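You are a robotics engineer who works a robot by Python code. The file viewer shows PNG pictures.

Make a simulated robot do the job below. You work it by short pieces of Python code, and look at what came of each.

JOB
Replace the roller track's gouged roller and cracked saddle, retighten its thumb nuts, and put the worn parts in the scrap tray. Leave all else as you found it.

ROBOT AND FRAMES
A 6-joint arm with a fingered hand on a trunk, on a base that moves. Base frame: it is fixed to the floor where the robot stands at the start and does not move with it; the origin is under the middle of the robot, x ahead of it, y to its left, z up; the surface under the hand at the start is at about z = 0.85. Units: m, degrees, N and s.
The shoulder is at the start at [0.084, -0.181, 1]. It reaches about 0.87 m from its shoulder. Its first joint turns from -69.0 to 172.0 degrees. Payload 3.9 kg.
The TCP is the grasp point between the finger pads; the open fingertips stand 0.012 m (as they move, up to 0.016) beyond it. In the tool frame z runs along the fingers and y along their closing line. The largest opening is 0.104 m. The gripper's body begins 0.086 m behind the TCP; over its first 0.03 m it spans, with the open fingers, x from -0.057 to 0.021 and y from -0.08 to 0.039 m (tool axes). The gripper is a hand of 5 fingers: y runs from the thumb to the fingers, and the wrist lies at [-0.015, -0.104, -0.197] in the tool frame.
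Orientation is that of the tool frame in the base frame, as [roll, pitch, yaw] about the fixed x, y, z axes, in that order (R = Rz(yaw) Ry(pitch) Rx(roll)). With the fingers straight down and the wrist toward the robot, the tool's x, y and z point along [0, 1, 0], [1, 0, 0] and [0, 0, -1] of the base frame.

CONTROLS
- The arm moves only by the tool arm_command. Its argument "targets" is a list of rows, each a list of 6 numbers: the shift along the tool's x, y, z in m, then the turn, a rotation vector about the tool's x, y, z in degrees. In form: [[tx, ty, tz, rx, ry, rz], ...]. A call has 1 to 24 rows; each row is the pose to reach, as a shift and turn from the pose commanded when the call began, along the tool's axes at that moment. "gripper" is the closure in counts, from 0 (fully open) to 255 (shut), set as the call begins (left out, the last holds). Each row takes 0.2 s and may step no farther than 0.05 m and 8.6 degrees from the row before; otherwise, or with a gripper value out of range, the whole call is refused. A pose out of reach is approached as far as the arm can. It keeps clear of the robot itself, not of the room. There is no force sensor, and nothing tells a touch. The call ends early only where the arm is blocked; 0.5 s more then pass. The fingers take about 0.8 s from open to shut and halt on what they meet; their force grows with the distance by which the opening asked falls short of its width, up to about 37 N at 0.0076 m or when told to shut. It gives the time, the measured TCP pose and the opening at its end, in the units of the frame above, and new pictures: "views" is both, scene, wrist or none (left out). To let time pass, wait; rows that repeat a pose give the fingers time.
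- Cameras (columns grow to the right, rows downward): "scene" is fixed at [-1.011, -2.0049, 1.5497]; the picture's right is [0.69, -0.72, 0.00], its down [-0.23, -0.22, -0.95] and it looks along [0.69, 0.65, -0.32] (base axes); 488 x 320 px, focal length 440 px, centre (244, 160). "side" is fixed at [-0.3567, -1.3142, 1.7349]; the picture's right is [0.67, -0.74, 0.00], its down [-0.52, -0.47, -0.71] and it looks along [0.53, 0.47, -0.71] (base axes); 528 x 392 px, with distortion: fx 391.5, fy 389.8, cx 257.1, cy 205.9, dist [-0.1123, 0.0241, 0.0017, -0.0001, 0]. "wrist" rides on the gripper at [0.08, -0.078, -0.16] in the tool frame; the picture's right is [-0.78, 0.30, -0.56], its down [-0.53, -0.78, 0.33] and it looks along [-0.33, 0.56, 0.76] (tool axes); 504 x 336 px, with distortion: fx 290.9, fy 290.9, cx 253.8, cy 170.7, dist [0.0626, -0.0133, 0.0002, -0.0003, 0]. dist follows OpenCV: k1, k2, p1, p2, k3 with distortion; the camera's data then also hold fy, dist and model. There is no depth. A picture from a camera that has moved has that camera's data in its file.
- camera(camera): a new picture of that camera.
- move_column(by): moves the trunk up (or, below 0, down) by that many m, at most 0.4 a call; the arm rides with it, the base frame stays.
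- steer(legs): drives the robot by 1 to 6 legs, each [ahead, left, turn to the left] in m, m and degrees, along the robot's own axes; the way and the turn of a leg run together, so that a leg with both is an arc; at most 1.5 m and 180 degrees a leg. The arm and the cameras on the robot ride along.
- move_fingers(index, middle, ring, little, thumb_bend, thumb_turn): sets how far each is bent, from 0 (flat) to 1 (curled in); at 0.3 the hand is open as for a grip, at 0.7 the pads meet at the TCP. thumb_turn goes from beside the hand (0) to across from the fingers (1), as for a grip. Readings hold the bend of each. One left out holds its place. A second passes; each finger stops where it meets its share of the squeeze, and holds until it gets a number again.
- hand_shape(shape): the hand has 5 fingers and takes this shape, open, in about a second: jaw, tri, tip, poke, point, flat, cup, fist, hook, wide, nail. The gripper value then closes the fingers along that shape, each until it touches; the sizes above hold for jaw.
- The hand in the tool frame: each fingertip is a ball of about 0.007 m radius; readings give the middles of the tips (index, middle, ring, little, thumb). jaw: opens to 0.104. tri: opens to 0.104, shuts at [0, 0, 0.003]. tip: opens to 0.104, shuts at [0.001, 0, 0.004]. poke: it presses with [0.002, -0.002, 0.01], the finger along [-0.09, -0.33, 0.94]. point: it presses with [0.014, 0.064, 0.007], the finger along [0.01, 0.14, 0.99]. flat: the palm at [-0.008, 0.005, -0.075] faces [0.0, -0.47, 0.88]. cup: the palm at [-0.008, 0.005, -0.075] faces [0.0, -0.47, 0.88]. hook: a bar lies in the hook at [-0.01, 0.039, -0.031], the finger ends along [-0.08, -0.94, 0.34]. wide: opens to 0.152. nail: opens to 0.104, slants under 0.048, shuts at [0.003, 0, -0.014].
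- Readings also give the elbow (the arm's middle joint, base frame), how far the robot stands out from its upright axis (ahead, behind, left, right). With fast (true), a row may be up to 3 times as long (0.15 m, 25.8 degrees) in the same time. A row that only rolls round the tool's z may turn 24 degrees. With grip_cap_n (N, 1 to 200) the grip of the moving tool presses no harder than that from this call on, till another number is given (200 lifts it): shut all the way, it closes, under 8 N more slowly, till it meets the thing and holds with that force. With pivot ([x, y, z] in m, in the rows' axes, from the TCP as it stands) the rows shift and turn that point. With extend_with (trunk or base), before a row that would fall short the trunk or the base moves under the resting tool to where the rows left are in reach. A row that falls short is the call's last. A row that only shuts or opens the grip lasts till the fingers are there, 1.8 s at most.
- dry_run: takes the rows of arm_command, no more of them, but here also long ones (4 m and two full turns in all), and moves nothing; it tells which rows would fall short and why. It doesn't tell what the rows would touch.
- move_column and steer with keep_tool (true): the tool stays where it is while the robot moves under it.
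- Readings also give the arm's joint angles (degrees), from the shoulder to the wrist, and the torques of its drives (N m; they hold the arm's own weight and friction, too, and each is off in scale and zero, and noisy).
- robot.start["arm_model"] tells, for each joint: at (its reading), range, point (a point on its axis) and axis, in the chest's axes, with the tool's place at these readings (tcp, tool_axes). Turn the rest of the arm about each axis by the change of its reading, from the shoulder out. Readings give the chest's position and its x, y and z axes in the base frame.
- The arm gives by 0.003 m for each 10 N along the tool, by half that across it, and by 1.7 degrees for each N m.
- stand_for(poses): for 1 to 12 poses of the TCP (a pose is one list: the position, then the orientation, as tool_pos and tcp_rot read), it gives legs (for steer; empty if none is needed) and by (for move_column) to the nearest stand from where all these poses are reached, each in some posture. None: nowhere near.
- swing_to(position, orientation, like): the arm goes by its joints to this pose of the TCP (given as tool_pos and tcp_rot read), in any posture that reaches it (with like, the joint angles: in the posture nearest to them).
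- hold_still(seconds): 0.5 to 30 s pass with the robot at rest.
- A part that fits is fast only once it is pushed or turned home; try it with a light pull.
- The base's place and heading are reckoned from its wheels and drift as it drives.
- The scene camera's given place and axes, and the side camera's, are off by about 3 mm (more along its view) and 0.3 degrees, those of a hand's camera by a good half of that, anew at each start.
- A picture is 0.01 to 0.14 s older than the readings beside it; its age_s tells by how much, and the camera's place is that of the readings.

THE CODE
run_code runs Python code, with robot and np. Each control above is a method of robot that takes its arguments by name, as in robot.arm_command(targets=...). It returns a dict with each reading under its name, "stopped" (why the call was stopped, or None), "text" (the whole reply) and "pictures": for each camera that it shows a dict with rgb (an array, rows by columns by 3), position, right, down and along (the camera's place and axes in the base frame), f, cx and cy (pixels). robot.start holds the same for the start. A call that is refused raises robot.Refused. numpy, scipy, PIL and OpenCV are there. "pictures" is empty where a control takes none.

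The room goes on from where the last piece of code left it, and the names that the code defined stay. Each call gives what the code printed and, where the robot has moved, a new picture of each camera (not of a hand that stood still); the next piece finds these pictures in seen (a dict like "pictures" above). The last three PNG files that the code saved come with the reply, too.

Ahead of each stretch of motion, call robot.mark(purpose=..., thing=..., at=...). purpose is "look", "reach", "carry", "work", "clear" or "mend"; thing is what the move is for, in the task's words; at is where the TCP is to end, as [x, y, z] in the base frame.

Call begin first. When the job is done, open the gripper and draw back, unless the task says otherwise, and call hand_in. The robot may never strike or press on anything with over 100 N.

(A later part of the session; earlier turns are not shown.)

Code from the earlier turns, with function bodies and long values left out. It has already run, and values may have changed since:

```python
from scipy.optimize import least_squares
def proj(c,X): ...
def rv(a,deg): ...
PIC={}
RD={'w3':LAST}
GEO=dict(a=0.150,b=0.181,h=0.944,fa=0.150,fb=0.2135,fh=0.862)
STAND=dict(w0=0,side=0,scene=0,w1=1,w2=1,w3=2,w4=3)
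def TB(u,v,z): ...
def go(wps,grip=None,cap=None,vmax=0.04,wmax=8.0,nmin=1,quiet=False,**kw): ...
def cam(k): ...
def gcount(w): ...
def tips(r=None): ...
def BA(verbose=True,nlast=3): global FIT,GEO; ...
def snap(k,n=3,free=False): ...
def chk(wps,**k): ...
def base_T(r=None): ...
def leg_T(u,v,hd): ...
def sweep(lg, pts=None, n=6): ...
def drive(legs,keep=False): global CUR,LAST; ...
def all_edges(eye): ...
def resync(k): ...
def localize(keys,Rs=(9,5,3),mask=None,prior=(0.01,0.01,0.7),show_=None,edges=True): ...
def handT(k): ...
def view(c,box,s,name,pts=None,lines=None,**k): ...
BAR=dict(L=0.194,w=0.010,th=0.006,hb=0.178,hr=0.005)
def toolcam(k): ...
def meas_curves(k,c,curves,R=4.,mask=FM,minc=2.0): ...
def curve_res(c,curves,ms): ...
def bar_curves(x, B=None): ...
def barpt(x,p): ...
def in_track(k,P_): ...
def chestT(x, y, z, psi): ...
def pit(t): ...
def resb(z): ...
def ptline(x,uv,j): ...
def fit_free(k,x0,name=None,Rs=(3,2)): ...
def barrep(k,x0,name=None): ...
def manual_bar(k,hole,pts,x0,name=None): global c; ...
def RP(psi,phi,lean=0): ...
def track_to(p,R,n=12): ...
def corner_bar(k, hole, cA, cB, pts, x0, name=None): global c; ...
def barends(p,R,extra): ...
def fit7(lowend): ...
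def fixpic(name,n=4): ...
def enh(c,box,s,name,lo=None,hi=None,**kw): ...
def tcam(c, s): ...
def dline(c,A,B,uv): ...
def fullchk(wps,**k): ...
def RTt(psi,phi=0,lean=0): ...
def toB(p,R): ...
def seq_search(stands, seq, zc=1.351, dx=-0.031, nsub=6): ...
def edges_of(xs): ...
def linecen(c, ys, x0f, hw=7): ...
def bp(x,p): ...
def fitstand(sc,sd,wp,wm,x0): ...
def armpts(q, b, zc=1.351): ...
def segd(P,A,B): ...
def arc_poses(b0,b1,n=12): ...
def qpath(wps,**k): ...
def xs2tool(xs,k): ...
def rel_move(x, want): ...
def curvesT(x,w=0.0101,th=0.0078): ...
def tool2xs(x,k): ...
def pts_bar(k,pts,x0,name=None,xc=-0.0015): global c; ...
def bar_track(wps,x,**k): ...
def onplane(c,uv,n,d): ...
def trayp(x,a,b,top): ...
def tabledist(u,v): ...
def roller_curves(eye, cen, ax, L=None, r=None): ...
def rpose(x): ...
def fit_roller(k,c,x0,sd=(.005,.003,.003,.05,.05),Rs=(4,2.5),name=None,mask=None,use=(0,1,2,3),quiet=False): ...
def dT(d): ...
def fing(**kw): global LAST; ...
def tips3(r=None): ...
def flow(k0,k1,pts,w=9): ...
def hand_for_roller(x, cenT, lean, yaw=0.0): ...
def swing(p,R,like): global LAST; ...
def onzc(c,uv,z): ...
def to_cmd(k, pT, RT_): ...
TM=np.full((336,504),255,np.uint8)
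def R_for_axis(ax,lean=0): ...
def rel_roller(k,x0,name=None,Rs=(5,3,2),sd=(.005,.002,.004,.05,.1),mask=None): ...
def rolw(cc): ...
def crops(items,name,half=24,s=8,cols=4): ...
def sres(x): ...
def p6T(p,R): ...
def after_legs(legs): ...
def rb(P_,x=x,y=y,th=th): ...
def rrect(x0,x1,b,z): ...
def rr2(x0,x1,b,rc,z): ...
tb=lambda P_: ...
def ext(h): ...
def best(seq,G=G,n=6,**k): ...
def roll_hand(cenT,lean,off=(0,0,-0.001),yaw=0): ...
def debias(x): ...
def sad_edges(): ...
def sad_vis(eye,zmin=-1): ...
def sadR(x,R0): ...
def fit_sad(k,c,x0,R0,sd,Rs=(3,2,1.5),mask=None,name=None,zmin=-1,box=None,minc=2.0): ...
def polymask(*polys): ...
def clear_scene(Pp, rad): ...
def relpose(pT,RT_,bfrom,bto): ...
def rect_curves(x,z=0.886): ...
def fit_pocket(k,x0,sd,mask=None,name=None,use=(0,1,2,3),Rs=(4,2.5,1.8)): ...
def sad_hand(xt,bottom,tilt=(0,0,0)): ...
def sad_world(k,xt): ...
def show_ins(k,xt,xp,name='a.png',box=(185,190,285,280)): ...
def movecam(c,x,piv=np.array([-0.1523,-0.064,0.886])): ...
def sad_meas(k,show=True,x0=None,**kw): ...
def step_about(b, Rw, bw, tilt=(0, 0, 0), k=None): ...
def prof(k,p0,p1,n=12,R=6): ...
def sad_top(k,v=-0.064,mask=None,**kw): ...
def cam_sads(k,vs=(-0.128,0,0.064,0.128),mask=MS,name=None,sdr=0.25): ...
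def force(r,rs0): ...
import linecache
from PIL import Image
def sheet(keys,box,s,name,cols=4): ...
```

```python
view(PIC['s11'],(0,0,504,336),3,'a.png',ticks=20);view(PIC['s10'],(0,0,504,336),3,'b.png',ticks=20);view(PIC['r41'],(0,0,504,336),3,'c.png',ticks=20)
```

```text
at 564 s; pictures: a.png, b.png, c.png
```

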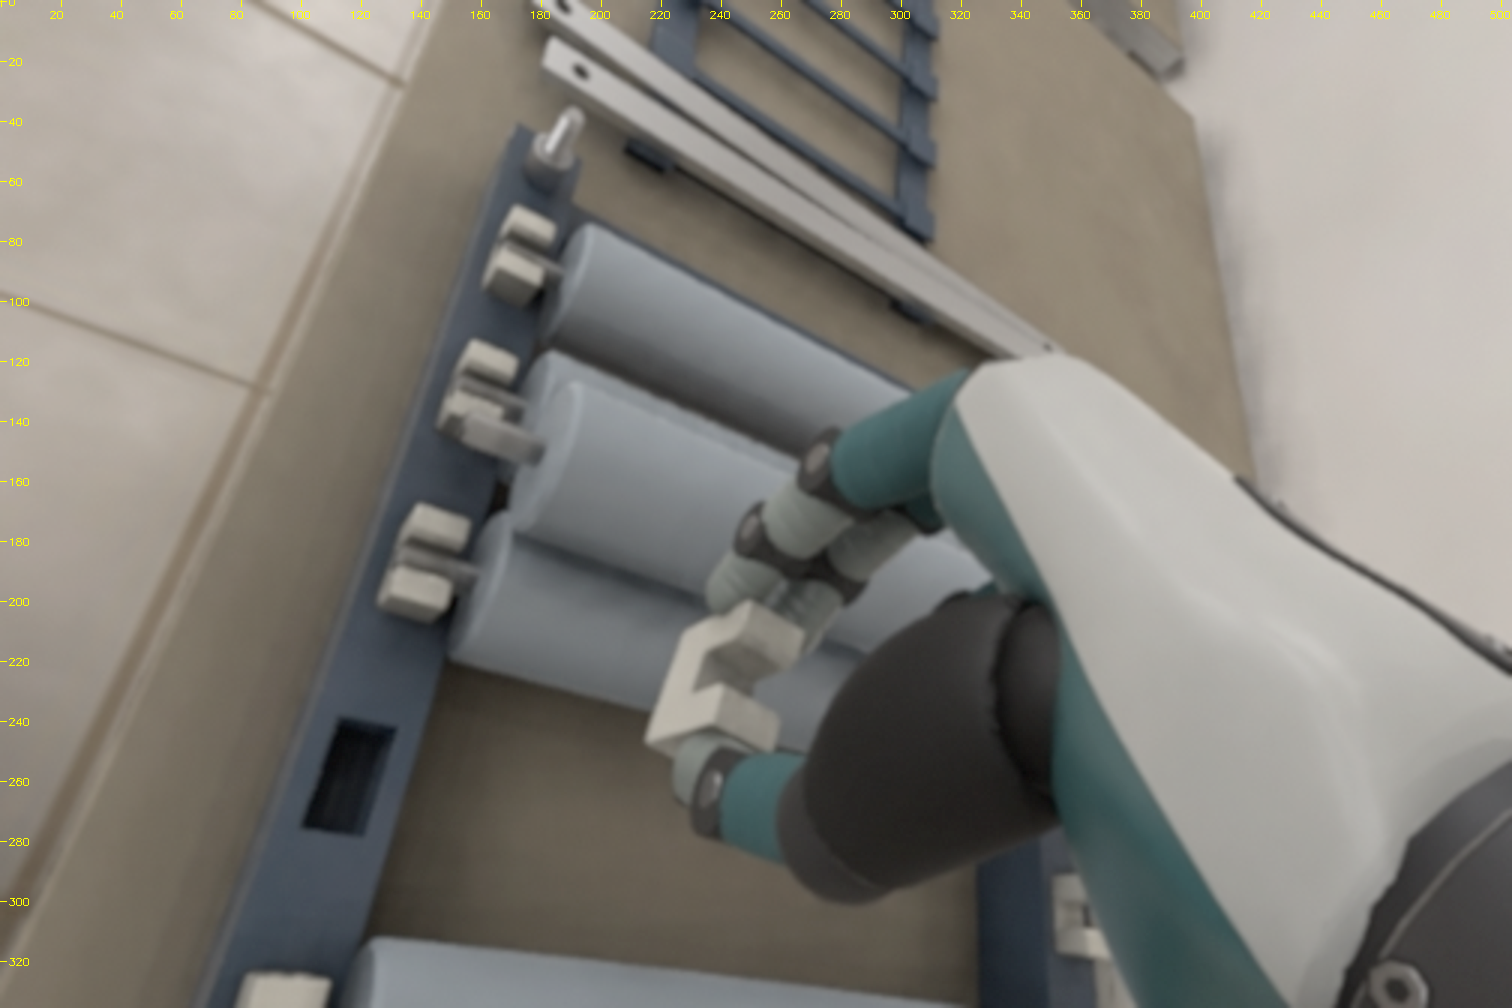

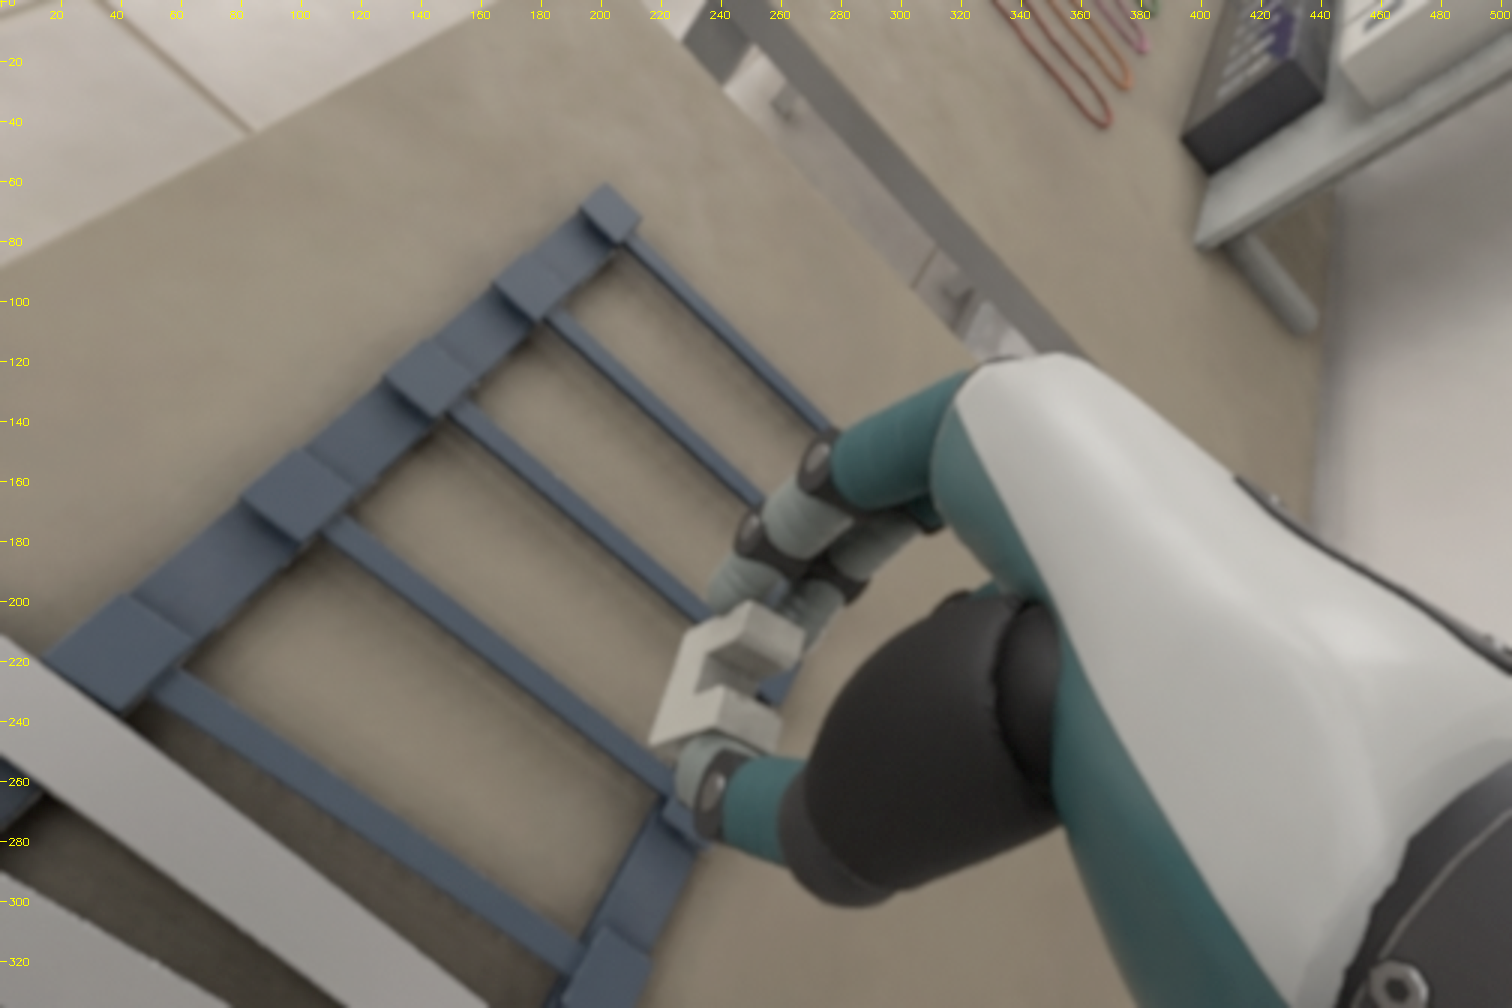

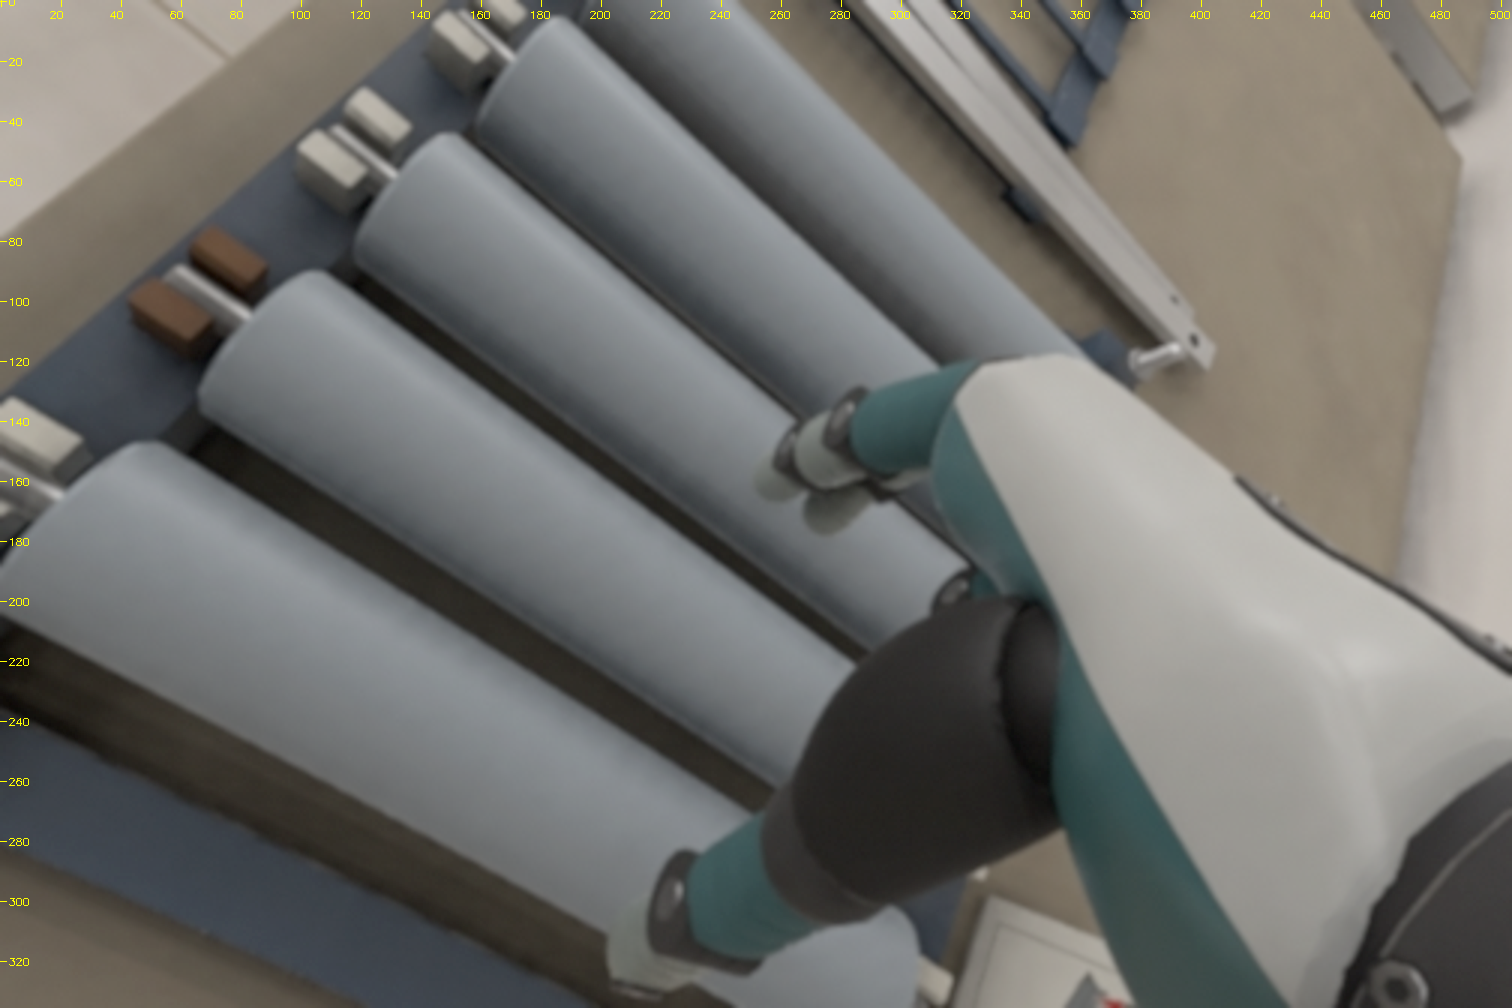

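```python
def wbar(x):
    # x=(u,v,ztop,yaw): a level bar in the track frame; curves: two top edges, two holes, two ends
    B=BAR;s=np.linspace(-B['L']+.003,B['L']-.003,90);o=np.ones_like(s);t=np.linspace(0,2*np.pi,17)[:-1];e=np.linspace(-0.007,0.007,6);w=0.010
    C=[np.c_[s,w*o,0*o],np.c_[s,-w*o,0*o]]+[np.c_[sg*B['hb']+B['hr']*np.cos(t),B['hr']*np.sin(t),0*t] for sg in (-1,1)]+[np.c_[sg*B['L']+0*e,e,0*e] for sg in (-1,1)]
    R=rv([0,0,1],x[3]);return [c@R.T+x[:3] for c in C]
def tc(k): return tcam(cam(k),FIT['S'][STAND[k]])
for k,pts in (('s6',[(125.5,193.3,0.871),(93.3,204.3,0.862)]),('s11',[(193.5,23.7,0.871),(188,1.5,0.862)]),('r65',[(167.3,12.8,0.871)]),('r41',[(397.7,113.5,0.871),(391.3,99.7,0.862)])):
    for a_,b_,z in pts:
        c=tc(k);d=least_squares(lambda x:proj(c,[x[0],x[1],z])[0]-[a_,b_],[0,0.28]).x;print(k,z,np.round(d,4))
XF=np.array([0.033,0.267,0.871,0.]);XN=np.array([0.014,0.297,0.862,-3.])
view(tc('s6'),(0,150,200,336),7,'a.png',lines=wbar(XF)+wbar(XN),ticks=20);view(tc('s10'),(0,180,240,336),6,'b.png',lines=wbar(XF)+wbar(XN),ticks=20);view(tc('r65'),(140,0,340,140),7,'c.png',lines=wbar(XF)+wbar(XN),ticks=20)
```

```text
s6 0.871 [0.211  0.2662]
s6 0.862 [0.1953 0.2875]
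s11 0.871 [-0.1456  0.2673]
s11 0.862 [-0.1603  0.314 ]
r65 0.871 [-0.1455  0.2652]
r41 0.871 [0.2107 0.2657]
r41 0.862 [0.1955 0.2919]
at 564 s; pictures: a.png, b.png, c.png
```

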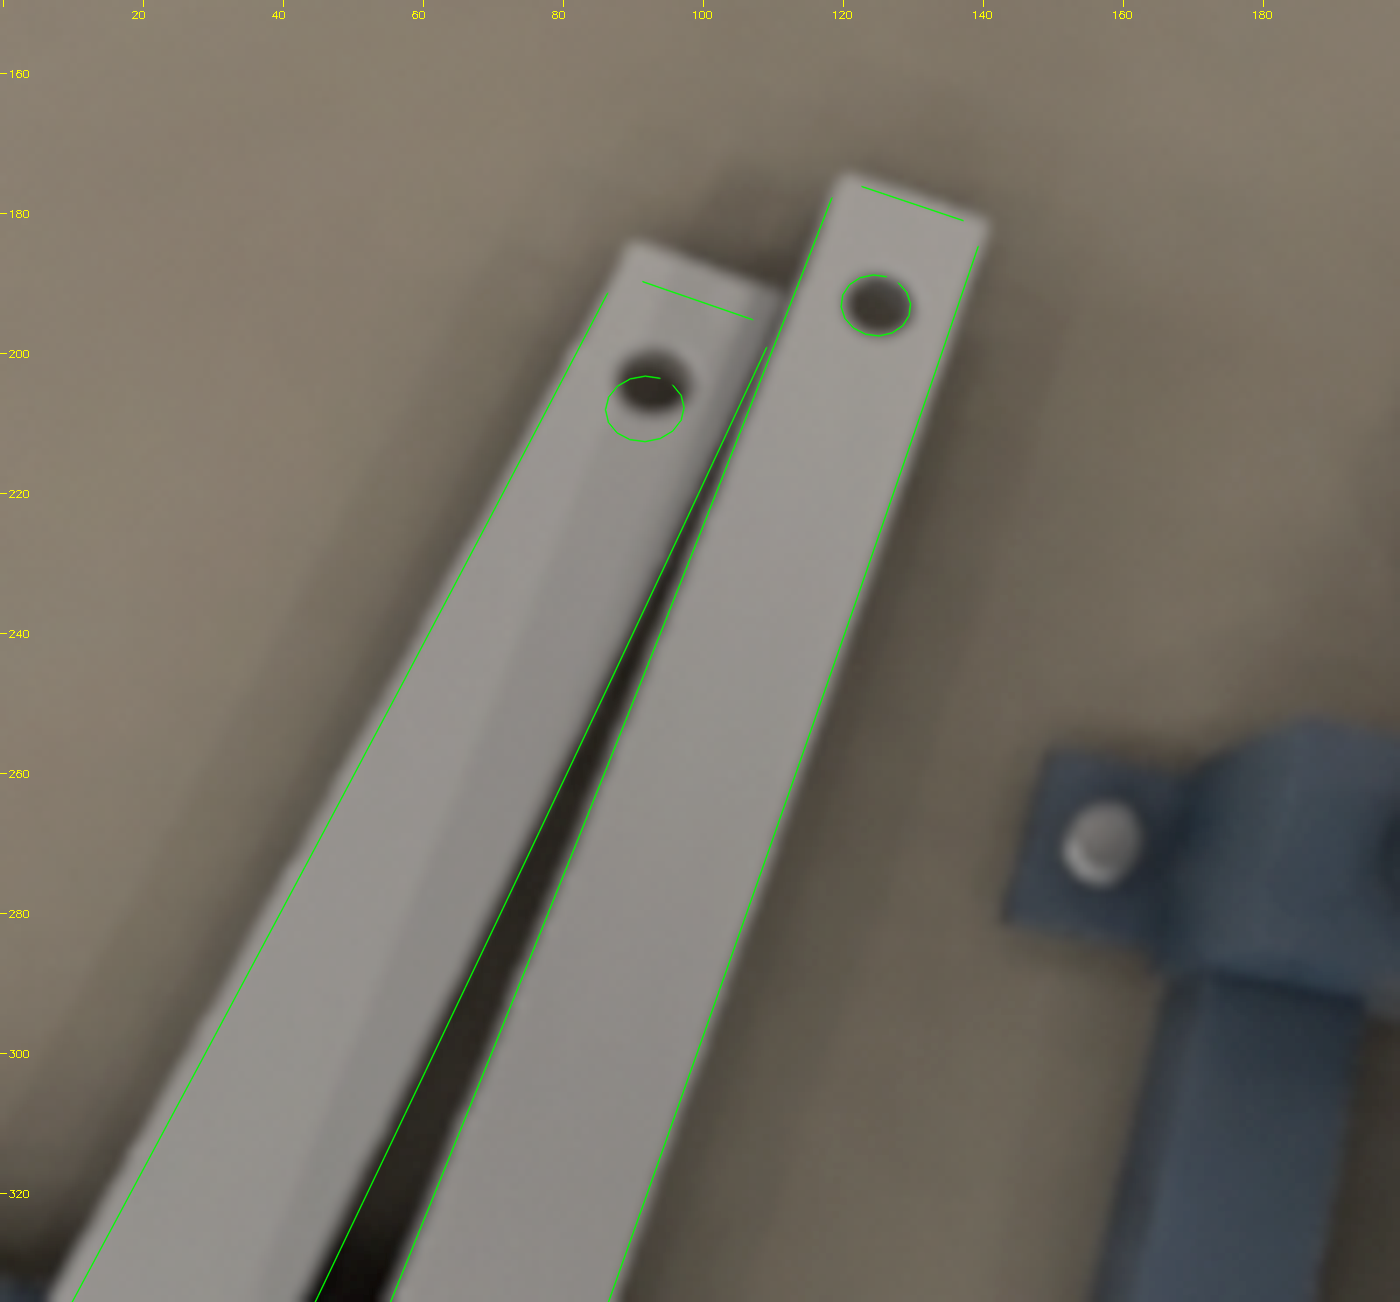

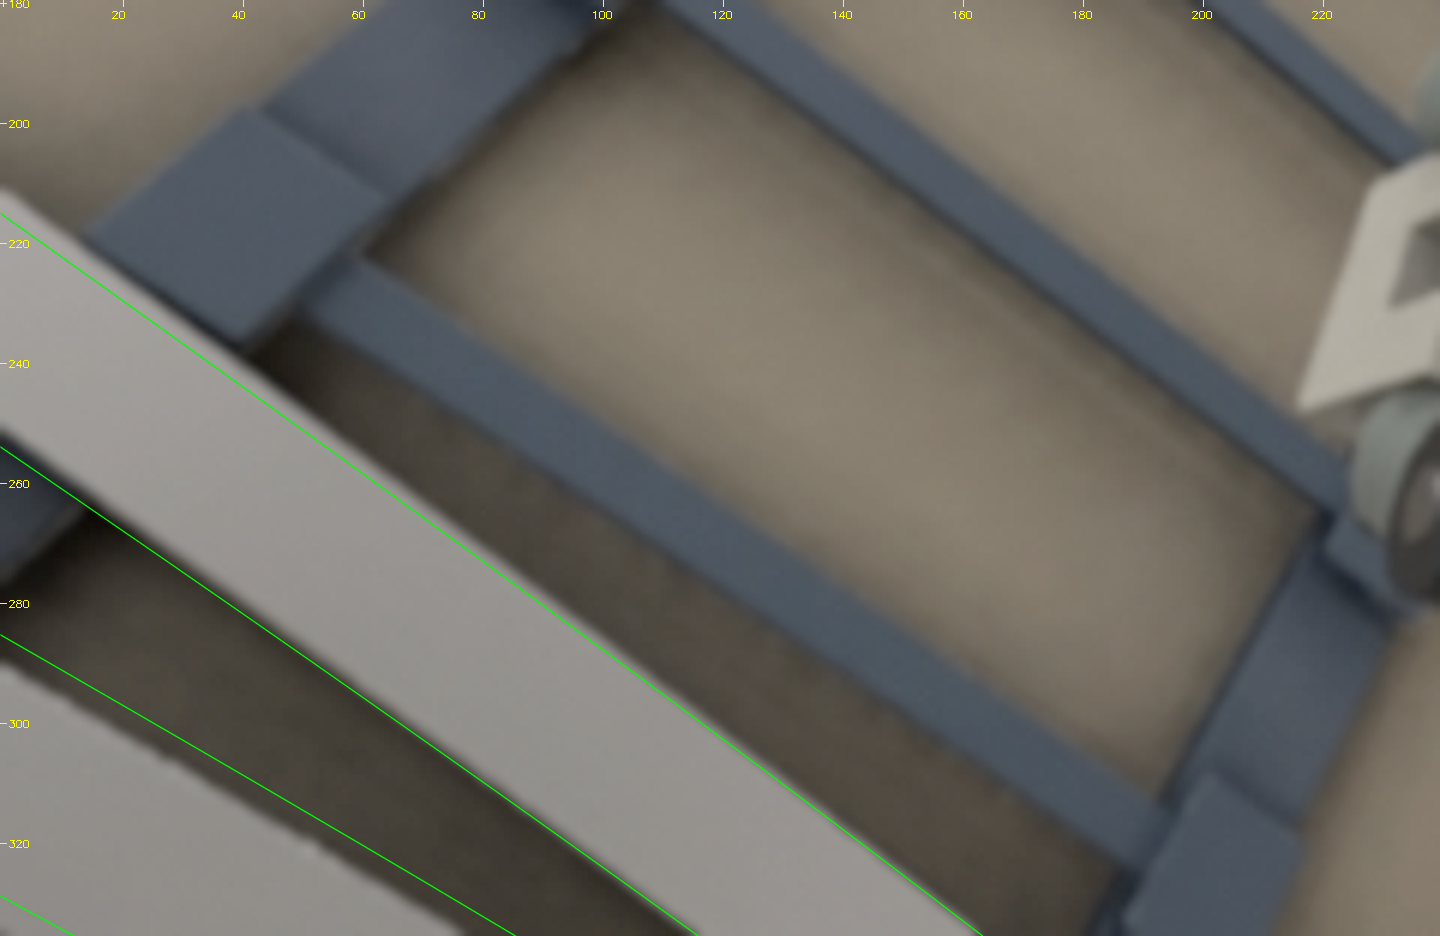

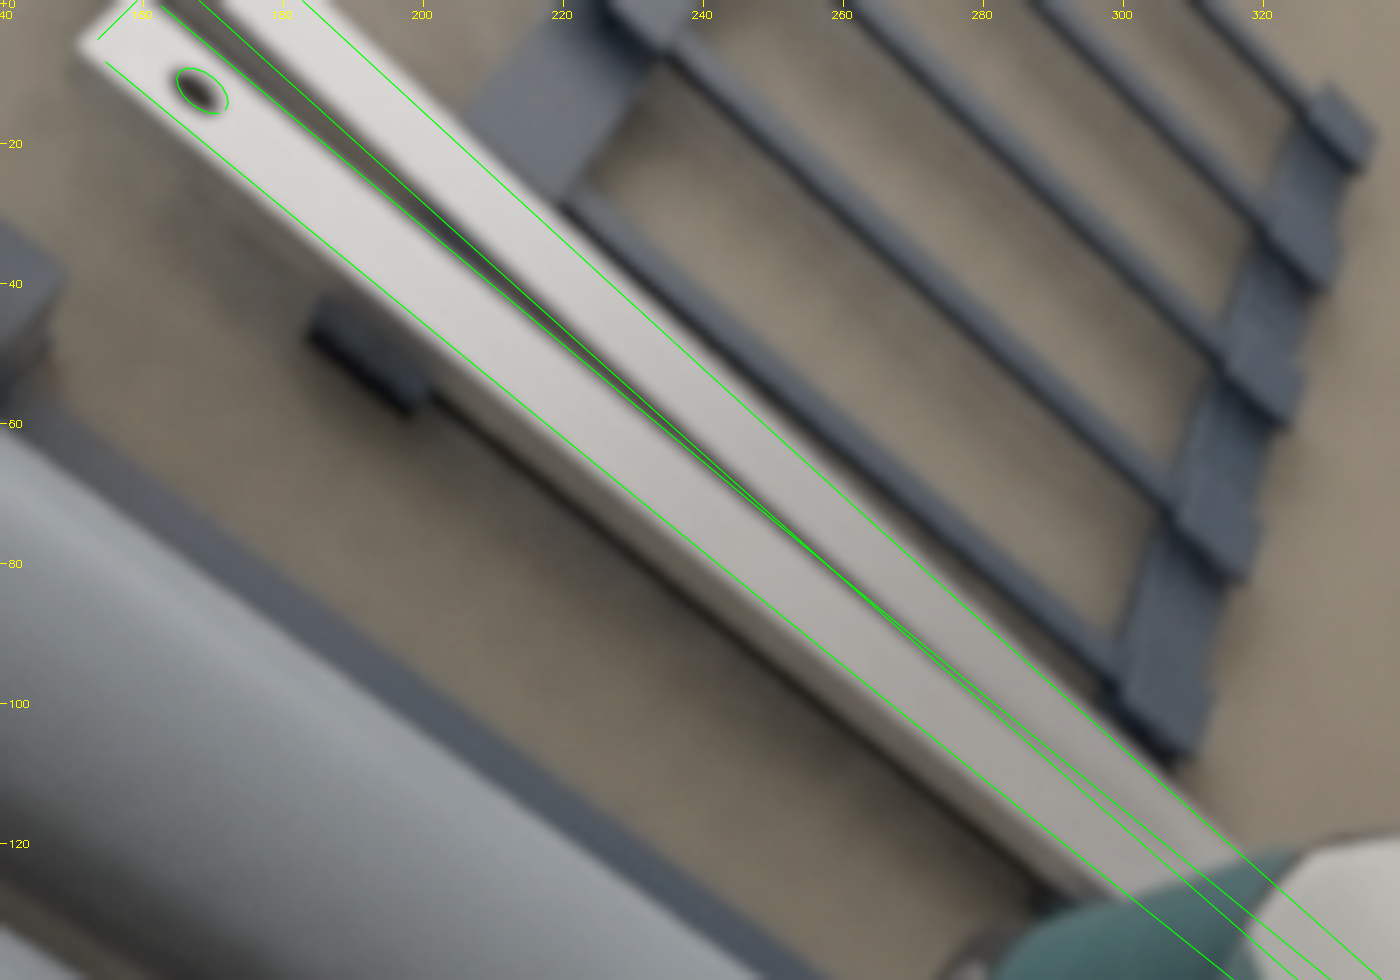

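```python
def fit_wbar(keys,x0,sd,masks=None,use=None,Rs=(4,2.5,2),keep=None):
    x=np.array(x0,float);cs={k:tc(k) for k in keys}
    for R_ in Rs:
        MS_={k:[m for m in meas_curves(k,cs[k],wbar(x),R_,(masks or {}).get(k,TM)) if (use is None or m[0] in use[k])] for k in keys}
        def res(x):
            r=np.concatenate([curve_res(cs[k],wbar(x),MS_[k]) for k in keys])/max(R_/2.5,1);return np.r_[np.sign(r)*0.6*np.sqrt(np.log1p((r/0.5)**2)),(x-x0)/np.array(sd)]
        f=least_squares(res,x,x_scale=[.001]*3+[.2]);x=f.x
    print('wbar',np.round(x*[1e3,1e3,1e3,1],2),'sd',np.round(np.sqrt(np.diag(np.linalg.inv(f.jac.T@f.jac)))*[1e3,1e3,1e3,1],2),{k:np.bincount([m[0] for m in MS_[k]],minlength=6).tolist() for k in keys});return x
XF=fit_wbar(['s6','s11','r65'],XF,[.003,.003,.002,1],use={'s6':(0,1,3,5),'s11':(2,0),'r65':(0,2)})
XN=fit_wbar(['s6','s10','s11','r65'],[0.018,0.299,0.864,-3.7],[.003,.003,.003,1],use={'s6':(0,3,5),'s10':(0,1),'s11':(0,2),'r65':(0,)})
B_FAR=(-0.487,0.125,30)
b0=base_T();print(b0)
pp,RR=relpose([0.033,0.266,0.985],RTt(90),B_FAR,b0);print(pp,np.degrees(np.arctan2(RR[1,1],RR[0,1])))
wps=[toB(np.array([-0.01,-0.13,0.975]),RTt(93,0,-14)),toB(pp,RR)];print(chk(wps),np.array(qpath(wps)).max(0).round())
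lg=leg_T(*B_FAR);print(lg);sweep(lg,[TB(*pp)])
seq=[([0.033,0.266,0.985],RTt(90)),([0.033,0.266,0.87],RTt(90)),([0.033,0.25,0.96],RTt(85)),([0.06,0.18,0.96],RTt(50)),([0.12,0.10,0.96],RTt(15)),([0.1523,0,0.95],RTt(0)),([0.1523,0,0.925],RTt(0))]
print(seq_search([B_FAR],seq)[:2])
seqn=[([0.018,0.30,0.985],RTt(86)),([0.018,0.30,0.86],RTt(86)),([0.0,0.28,0.96],RTt(80)),([-0.08,0.16,0.96],RTt(40)),([-0.1523,0,0.95],RTt(0)),([-0.1523,0,0.925],RTt(0))]
GG=np.array([(u,v,h) for u in np.arange(-0.85,-0.44,0.04) for v in np.arange(-0.2,0.5,0.05) for h in (-10,0,10,20,30,40,50)])
w1=best(seqn,GG,n=4)
```

```text
wbar [ 33.71 266.58 870.65  -0.15] sd [0.31 0.21 0.29 0.1 ] {'s6': [11, 30, 0, 16, 0, 6], 's11': [77, 0, 12, 0, 0, 0], 'r65': [50, 0, 10, 0, 0, 0]}
wbar [ 17.93 297.88 864.6   -3.18] sd [0.31 0.12 0.23 0.05] {'s6': [22, 0, 0, 9, 0, 6], 's10': [32, 9, 0, 0, 0, 0], 's11': [81, 0, 4, 0, 0, 0], 'r65': [53, 0, 0, 0, 0, 0]}
(np.float64(-0.6363632423324775), np.float64(-0.1692315437256993), np.float64(46.43073259902526))
[-0.1775  0.1131  0.985 ] 106.43073259902526
{'margin': 15.1, 'elbow': -0.064, 'err': 0.0, 'q': [28.0, 0.0, 94.0, 32.0, -100.0, -48.0]} [ 28.  55.   0.  99. 101. -62. -43.]
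[0.30039889476196213, 0.13925278651867495, -16.430732599025248]
[-0.636 -0.169] [[-0.177, 0.113, 0.985]]
[-0.613 -0.107] [[-0.139, 0.148, 0.985]]
[-0.587 -0.046] [[-0.099, 0.181, 0.985]]
[-0.557  0.013] [[-0.056, 0.212, 0.985]]
[-0.524  0.07 ] [[-0.012, 0.24, 0.985]]
[-0.487  0.125] [[0.033, 0.266, 0.985]]
(array([15.4934]), array([[[ 28.284 ,   0.7908,  93.5522,  32.9022, -99.5066, -48.1377],
        [ 24.4841,   0.5667,  77.759 ,  32.4512, -82.9351, -58.6304],
        [ 24.1683,   2.3019,  94.7964,  32.1601, -94.7688, -45.7693],
        [ 15.0553,   7.3959, 104.5998,  19.0995, -83.9981, -15.5142],
        [ 15.3309,  13.4426,  98.8816,   3.9   , -78.4427,  16.0839],
        [ 11.8261,  26.7312,  94.578 ,   8.0229, -74.2935,  32.0977],
        [ 11.1258,  25.2378,  91.1485,   6.6069, -70.2384,  31.7965]]]))
[-0.57  0.3  10.  ] 12.8 [[44, -3, 66, 34, -98, -66], [47, -2, 38, 35, -77, -80], [37, -1, 75, 34, -96, -61], [9, 12, 113, 29, -87, -21], [-23, 47, 125, 20, -62, 40], [-22, 41, 121, 18, -61, 35]] elz 1.04
[-0.53  0.3  10.  ] 12.0 [[36, -4, 81, 33, -103, -62], [35, -3, 60, 33, -85, -75], [29, -2, 87, 33, -100, -58], [2, 13, 121, 28, -88, -19], [-40, 62, 130, 12, -52, 61], [-33, 48, 126, 13, -55, 46]] elz 1.03
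[-0.57  0.2  20.  ] 11.9 [[42, -3, 70, 31, -94, -57], [43, -2, 45, 33, -74, -70], [35, -2, 78, 30, -92, -53], [6, 4, 116, 16, -87, -15], [-24, 30, 132, 5, -75, 41], [-24, 26, 128, 2, -71, 38]] elz 1.03
[-0.53  0.35  0.  ] 11.3 [[42, -9, 71, 31, -104, -71], [42, -7, 46, 31, -84, -83], [35, -7, 78, 31, -102, -67], [10, 8, 113, 30, -92, -30], [-17, 43, 123, 27, -63, 25], [-17, 38, 120, 25, -62, 20]] elz 1.04
at 564 s; pictures: none, as the robot has not moved
```

```python
c=tc('s6')
for z in (0.86,0.868,0.875):
    print(z,[np.round(least_squares(lambda x:proj(c,[x[0],x[1],z])[0]-uv,[0,0.28]).x,4).tolist() for uv in ((160,320),(167,320),(190,320))])
print(GEO)
print([ (e[0],np.round(e[1],3).tolist(),np.round(e[2],3).tolist()) for e in all_edges(np.array([0.0,0.1,1.1]))][:30])
```

```text
0.86 [[0.1102, 0.2], [0.1109, 0.1935], [0.1132, 0.1709]]
0.868 [[0.1099, 0.2027], [0.1105, 0.1964], [0.1128, 0.1744]]
0.875 [[0.1096, 0.2051], [0.1102, 0.199], [0.1125, 0.1775]]
{'a': np.float64(0.15229292526511726), 'b': np.float64(0.17792556849139984), 'h': np.float64(0.9374911007884402), 'fa': np.float64(0.15219113137536855), 'fb': np.float64(0.21242725773409876), 'fh': np.float64(0.8530663791511321)}
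[('rol-2+1', [-0.125, -0.143, 0.914], [0.125, -0.143, 0.914]), ('rol-2-1', [-0.125, -0.11, 0.877], [0.125, -0.11, 0.877]), ('rol-1+1', [-0.125, -0.082, 0.912], [0.125, -0.082, 0.912]), ('rol-1-1', [-0.125, -0.043, 0.881], [0.125, -0.043, 0.881]), ('rol0+1', [-0.125, -0.021, 0.908], [0.125, -0.021, 0.908]), ('rol0-1', [-0.125, 0.024, 0.886], [0.125, 0.024, 0.886]), ('rol1+1', [-0.125, 0.04, 0.902], [0.125, 0.04, 0.902]), ('rol1-1', [-0.125, 0.089, 0.893], [0.125, 0.089, 0.893]), ('rol2+1', [-0.125, 0.103, 0.894], [0.125, 0.103, 0.894]), ('rol2-1', [-0.125, 0.152, 0.901], [0.125, 0.152, 0.901]), ('rail-1', [-0.168, -0.19, 0.886], [-0.168, 0.19, 0.886]), ('cross-1+1', [-0.125, -0.197, 0.865], [0.125, -0.197, 0.865]), ('cross-1-1', [-0.125, -0.173, 0.848], [0.125, -0.173, 0.848]), ('rail1', [0.168, -0.19, 0.886], [0.168, 0.19, 0.886]), ('cross1+1', [-0.125, 0.197, 0.865], [0.125, 0.197, 0.865]), ('cross1-1', [-0.125, 0.173, 0.848], [0.125, 0.173, 0.848]), ('table', [-0.209, -0.7, 0.848], [-0.209, 0.7, 0.848])]
at 564 s; pictures: none, as the robot has not moved
```

```python
robot.mark(purpose='reach',thing='far keeper bar',at=TB(0.0337,0.262,0.87).tolist())
pp,RR=relpose([0.031,0.263,0.985],RTt(90),B_FAR,b0)
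go([toB(np.array([-0.012,-0.13,0.975]),RTt(93,0,-15)),toB(pp,RR)],grip=gcount(0.029),cap=16)
drive([leg_T(*B_FAR)])
snap('b0',n=4);resync('b0');localize('b0',mask=TM,Rs=(7,4,3),show_='a.png');print(handT('b0')[0],tips()*1e3)
view(tc('b0'),(0,0,504,336),3,'b.png',lines=wbar(XF)+wbar(XN),ticks=20)
```

```text
t 567.0 stop None dp mm [-0.  -0.9  3.7] dr [0.4 0.2 0.2] w 0.0268 at [-0.1783  0.1088  0.9887]
t 570.1 stop None base [-0.492  0.129 30.031] tcp [0.0281 0.2655 0.9877] dp [ 2.  -2.3  2.7] dr [0.37 0.21 0.3 ] w 0.0268
resync [ 2.4 -2.7  2.4] 0.28
Traceback (most recent call last):
  File "code292", line 5, in <module>
    snap('b0',n=4);resync('b0');localize('b0',mask=TM,Rs=(7,4,3),show_='a.png');print(handT('b0')[0],tips()*1e3)
                                ~~~~~~~~^^^^^^^^^^^^^^^^^^^^^^^^^^^^^^^^^^^^^^^
  File "code65", line 15, in localize
    c=corr(base[k],np.zeros(6),x[3+6*j:9+6*j]);EE[k]=all_edges(b2t(c['position'],x[:3]));MS[k]=meas_edges(k,c,x[:3],EE[k],R_,mask) if edges else []
                                                                                               ~~~~~~~~~~^^^^^^^^^^^^^^^^^^^^^^^^^
  File "code59", line 37, in meas_edges
    hit=raycast(c,p,s);ok&=np.linalg.norm(hit-c['position'],axis=1)>np.linalg.norm(X-c['position'],axis=1)-0.014
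  File "code68", line 9, in raycast
    B+=[(su*a-0.015,su*a+0.015,-0.199,0.199,TZ,0.886)]
         ~~~~^~~~~~
TypeError: unsupported operand type(s) for -: 'tuple' and 'float'
at 570 s; pictures: scene, wrist, side
```

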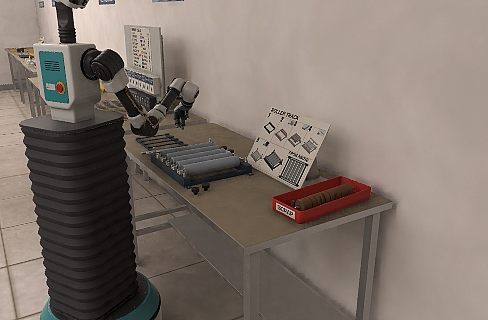

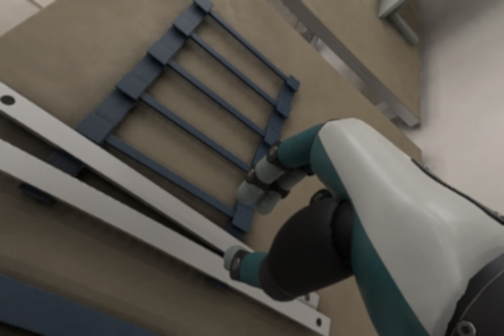

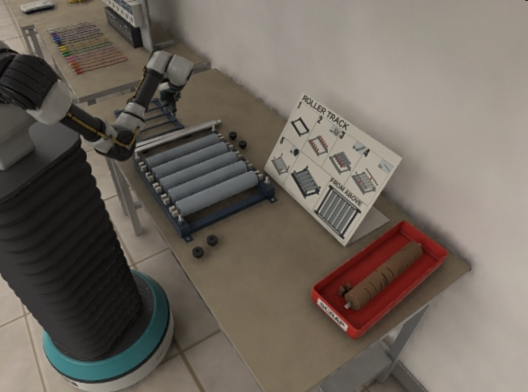

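```python
a=GEO['a'];b=GEO['b']
import types,dis
used={}
def gl(co):
    s={i.argval for i in dis.get_instructions(co) if i.opname=='LOAD_GLOBAL'}
    for k_ in co.co_consts:
        if isinstance(k_,types.CodeType): s|=gl(k_)
    return s
for n_,f_ in list(globals().items()):
    if isinstance(f_,types.FunctionType) and f_.__code__.co_filename.startswith('code'):
        for g_ in gl(f_.__code__):
            if g_ in globals() and len(g_)<=3 and not isinstance(globals()[g_],(types.FunctionType,types.ModuleType,type)): used.setdefault(g_,[]).append(n_)
for g_,v_ in used.items(): print(g_,str(globals()[g_])[:40].replace('\n',' '),v_[:8])
view(tc('b0'),(0,0,504,336),3,'b.png',lines=wbar(XF)+wbar(XN),ticks=20)
```

```text
U [ 0.9664 -0.2571  0.    ] ['T2B', 'B2T', 'rect']
O [ 0.2612 -0.5     0.    ] ['T2B', 'B2T', 'rect', 't2b', 'b2t']
V [0.2571 0.9664 0.    ] ['T2B', 'B2T', 'rect']
Z [0. 0. 1.] ['T2B', 'rect']
q0 [ 82.46 120.74   0.   129.8  130.86 -94. ['fk_c', 'aik', 'bfk']
TR0 [[ 0.002   0.9585  0.285 ]  [ 1.     -0. ['fk_c', 'aik', 'bfk']
PT [[ 0.0389 -0.108   0.0013]  [ 0.0389 -0. ['fk_c', 'aik', 'bfk']
AX [[-0.001  -1.      0.0034]  [-0.1305 -0. ['fk_c']
ACT [0, 1, 3, 4, 5, 6] ['fk_c', 'ik', 'margin', 'bfk', 'bik', 'bmargin', 'check', 'fullchk']
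QR [[ -66.  170.]  [ -23.  147.]  [   0.    ['margin', 'aik', 'bmargin', 'solve_all']
SH 0.0286 ['aik', 'sad_edges', 'sad_vis', 'sad_hand', 'sad_world', 'sad_meas']
q4s [-30.   -29.75 -29.5  -29.25 -29.   -28. ['aik']
WRt [-0.015  -0.1044 -0.1972] ['aik']
AXn [[-0.001  -1.      0.0034]  [-0.1305 -0. ['aik', 'bfk']
WC [ 0.0146 -0.3655  0.3197] ['aik']
i4 197 ['aik']
d4 [0.5874 0.588  0.5886 0.5892 0.5897 0.59 ['aik']
A0 -14.900000000000002 ['stand', 'ranges', 'leg_to', 't2b', 'b2t', 'RT', 'raycast', 'f']
SCm {'position': array([-0.8447, -1.7855,  1 ['res']
wsd 0.0005 ['res']
SDm {'position': array([-0.3892, -0.9503,  1 ['res']
MSs {'nb_m1': [(0, np.int64(0), array([ 53.8 ['res']
rng Generator(PCG64) ['solve_all']
CH (array([-0.4671, -0.1506,  1.3507]), arr ['inch']
GEO {'a': np.float64(0.15229292526511726), ' ['LM', 'BA', 'wire', 'model_edges']
PIC {'w0': {'position': array([ 0.1788, -0.2 ['sheet', 'addobs', 'BA', 'snap', 'cam', 'autoobs', 'nutrise', 'diffim']
OBS [('w0', 'nNL', array([ 25.8, 325.7]), 0. ['addobs', 'BA', 'localize']
FIT {'he': array([-0.0026, -0.0001, -0.002 , ['BA', 'SS', 'snap', 'cam', 'autoobs', 'triT', 'onzT', 'wire']
DZ {('w6', 'nNL'): 0, ('w9', 'nNL'): 0.0006 ['BA', 'localize']
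CUR 11 ['SS', 'snap', 'drive']
CMD [array([ 0.3621, -0.2634,  0.985 ]), arr ['mkrows', 'snap', 'hold', 'back_to', 'stroke', 'sweep', 'drive', 'resync']
RD {'w3': {'stopped': None, 'text': 'clock: ['snap', 'fuse', 'tipcirc', 'fit_bar', 'barrep', 'manual_bar', 'corner_bar', 'pts_bar']
CM {'w11': (array([ 0.1595, -0.2902,  0.933 ['snap', 'fuse', 'resync', 'to_cmd']
RAW {'w3': {'position': array([-0.1478, -0.2 ['snap', 'fuse']
M {'bt': 0.912, 'th': 0.007, 'bw': 0.01, ' ['wire', 'all_edges']
h 0.9374911007884402 ['unwrapnut', 'unscrew']
TZ 0.8475 ['raycast']
a 0.15229292526511726 ['raycast']
P1 [ 0.4519 -0.3718  0.9332] ['unscrew', 'first_stroke']
tot 1260 ['unscrew']
HM [[255 255 255 ... 255 255 255]  [255 255 ['localize']
BAR {'L': 0.194, 'w': 0.0102, 'th': 0.0076,  ['bar_curves', 'fit_bar', 'resb', 'wbar']
ms [(0, np.int64(57), array([232.6411, 196. ['resb']
c {'position': array([0.0979, 0.3019, 1.15 ['resb', 'ptline', 'manual_bar', 'corner_bar', 'fit7']
piv [-0.004   0.0023  0.0035] ['barends']
ax [ 0.9992  0.0097 -0.0378] ['barends']
x6 [ -0.0253   0.0075   0.0273 -31.5312  55 ['barends']
k r41 ['fit7', 'fitstand']
x7 [ -0.0321   0.0025   0.0283 -89.0985  64 ['fit7']
cw [[-0.2207  0.2327  0.9895]  [ 0.0983  0. ['fitstand', 'rolw']
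cS {'position': array([-0.3892, -0.9503,  1 ['fitstand']
cC {'position': array([-0.8447, -1.7855,  1 ['fitstand']
RL 0.135 ['roller_curves']
RR [[-0.9592 -0.2829  0.    ]  [-0.2829  0. ['roller_curves']
FM [[255 255 255 ... 255 255 255]  [255 255 ['fit_roller']
TM [[255 255 255 ... 255 255 255]  [255 255 ['rel_roller', 'fit_wbar']
aw [-0.9999  0.0165 -0.0024] ['rolw']
SO {'fb_grip': [(261, 68), (268.5, 78.5), ( ['sres']
bv -0.5126088144006169 ['tb']
bh 41.863479848451654 ['tb']
bu -0.45014243605626525 ['tb']
SA 0.008 ['sad_edges', 'sad_vis']
SB 0.015 ['sad_edges', 'sad_vis']
SD 0.0135 ['sad_edges', 'sad_vis']
SS_ 0.00525 ['sad_edges', 'sad_vis']
SE [array([[-0.0065,  0.015 ,  0.    ],     ['sad_vis']
RS0 [[-1.  0.  0.]  [ 0.  1.  0.]  [ 0.  0.  ['sad_hand', 'sad_world', 'show_ins', 'sad_meas']
M2 [[255 255 255 ... 255 255 255]  [255 255 ['sad_meas', 'sad_top']
xt [ 0.0001 -0.0013 -0.0034  1.0926  3.2284 ['sad_meas']
at 570 s; pictures: b.png
```

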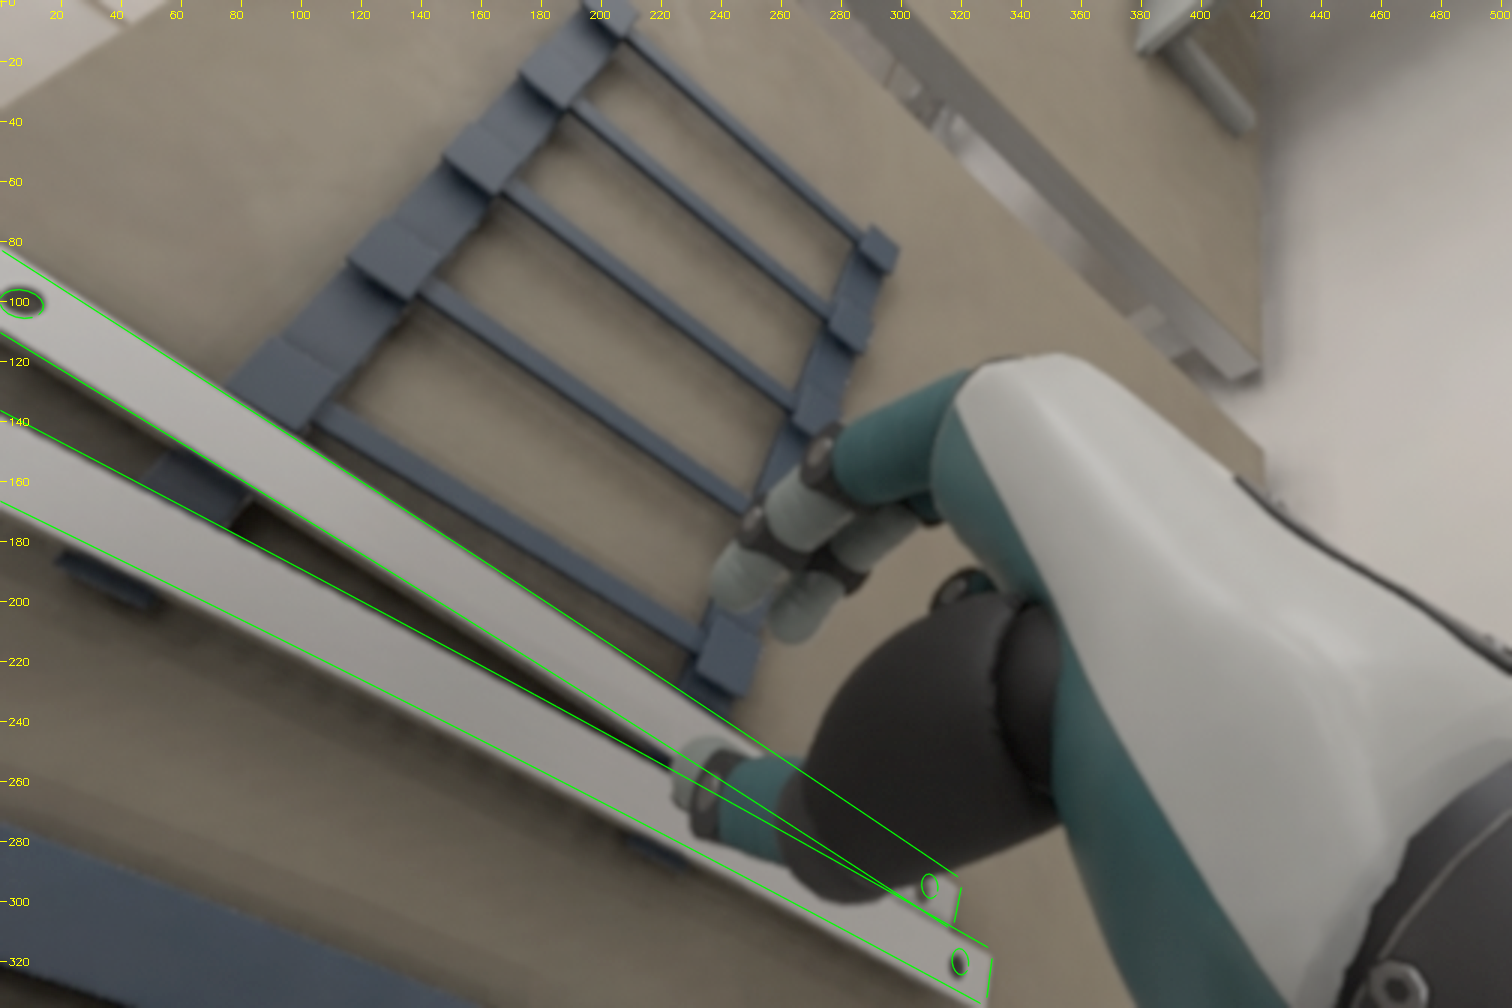

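```python
RR=0.025
MB=polymask([(232,185),(245,165),(266,142),(300,125),(330,112),(504,112),(504,336),(378,336),(356,278),(300,297),(283,305),(258,292),(221,272),(221,245),(240,240),(262,245),(272,220),(250,216)])
XF0=fit_wbar(['b0'],XF,[.003,.003,.0002,1],masks={'b0':MB},use={'b0':(0,1,3,5)})
XN0=fit_wbar(['b0'],XN,[.003,.003,.0002,1],masks={'b0':MB},use={'b0':(0,1,2)})
def rack_curves(y,rows=(1,2,3,4,5)):
    u0,u1,v0,pt,z,su,sv,yaw=y;C=[];t=np.linspace(-0.8,0.8,7);o=np.ones(7);R=rv([0,0,1],yaw)
    for i in rows:
        for u in (u0,u1):
            cen=np.array([u,v0+i*pt,z])
            for X in (np.c_[su*o,sv*t,0*o],np.c_[-su*o,sv*t,0*o],np.c_[su*t,sv*o,0*o],np.c_[su*t,-sv*o,0*o]): C.append((cen+X-[0,0.3,0])@R.T+[0,0.3,0])
    return C
y0=np.array([-0.101,0.077,0.265,0.066,0.863,0.0125,0.0125,0.]);y=y0.copy();c=tc('b0')
for R_ in (4,2.5,2):
    ms=meas_curves('b0',c,rack_curves(y),R_,MB)
    def res_(y):
        r=curve_res(c,rack_curves(y),ms)/max(R_/2.5,1);return np.r_[np.sign(r)*0.6*np.sqrt(np.log1p((r/0.5)**2)),(y-y0)/np.array([.005,.005,.005,.002,.0002,.002,.002,1])]
    y=least_squares(res_,y,x_scale=[.001]*7+[.2]).x
YR=y;print(YR,len(ms))
enh(c,(0,70,160,210),9,'a.png',lines=wbar(XF0)+wbar(XN0)+rack_curves(YR),ticks=20);enh(c,(200,130,340,336),7,'b.png',lines=wbar(XF0)+wbar(XN0)+rack_curves(YR),ticks=20);print(handT('b0')[0],tips()*1e3)
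```

```text
wbar [ 33.85 264.15 870.69  -0.4 ] sd [0.52 0.1  0.2  0.05] {'b0': [42, 78, 0, 11, 0, 4]}
wbar [ 17.44 296.66 864.64  -3.81] sd [0.3  0.17 0.2  0.07] {'b0': [60, 56, 11, 0, 0, 0]}
[-0.1002  0.0787  0.2633  0.0655  0.863   0.0116  0.0128 -0.0329] 191
[0.0287 0.2652 0.9866] [[  7.9  21.5   4.3]
 [ -8.9  21.5   3.1]
 [ -0.1 -21.7   2.4]]
at 570 s; pictures: a.png, b.png
```

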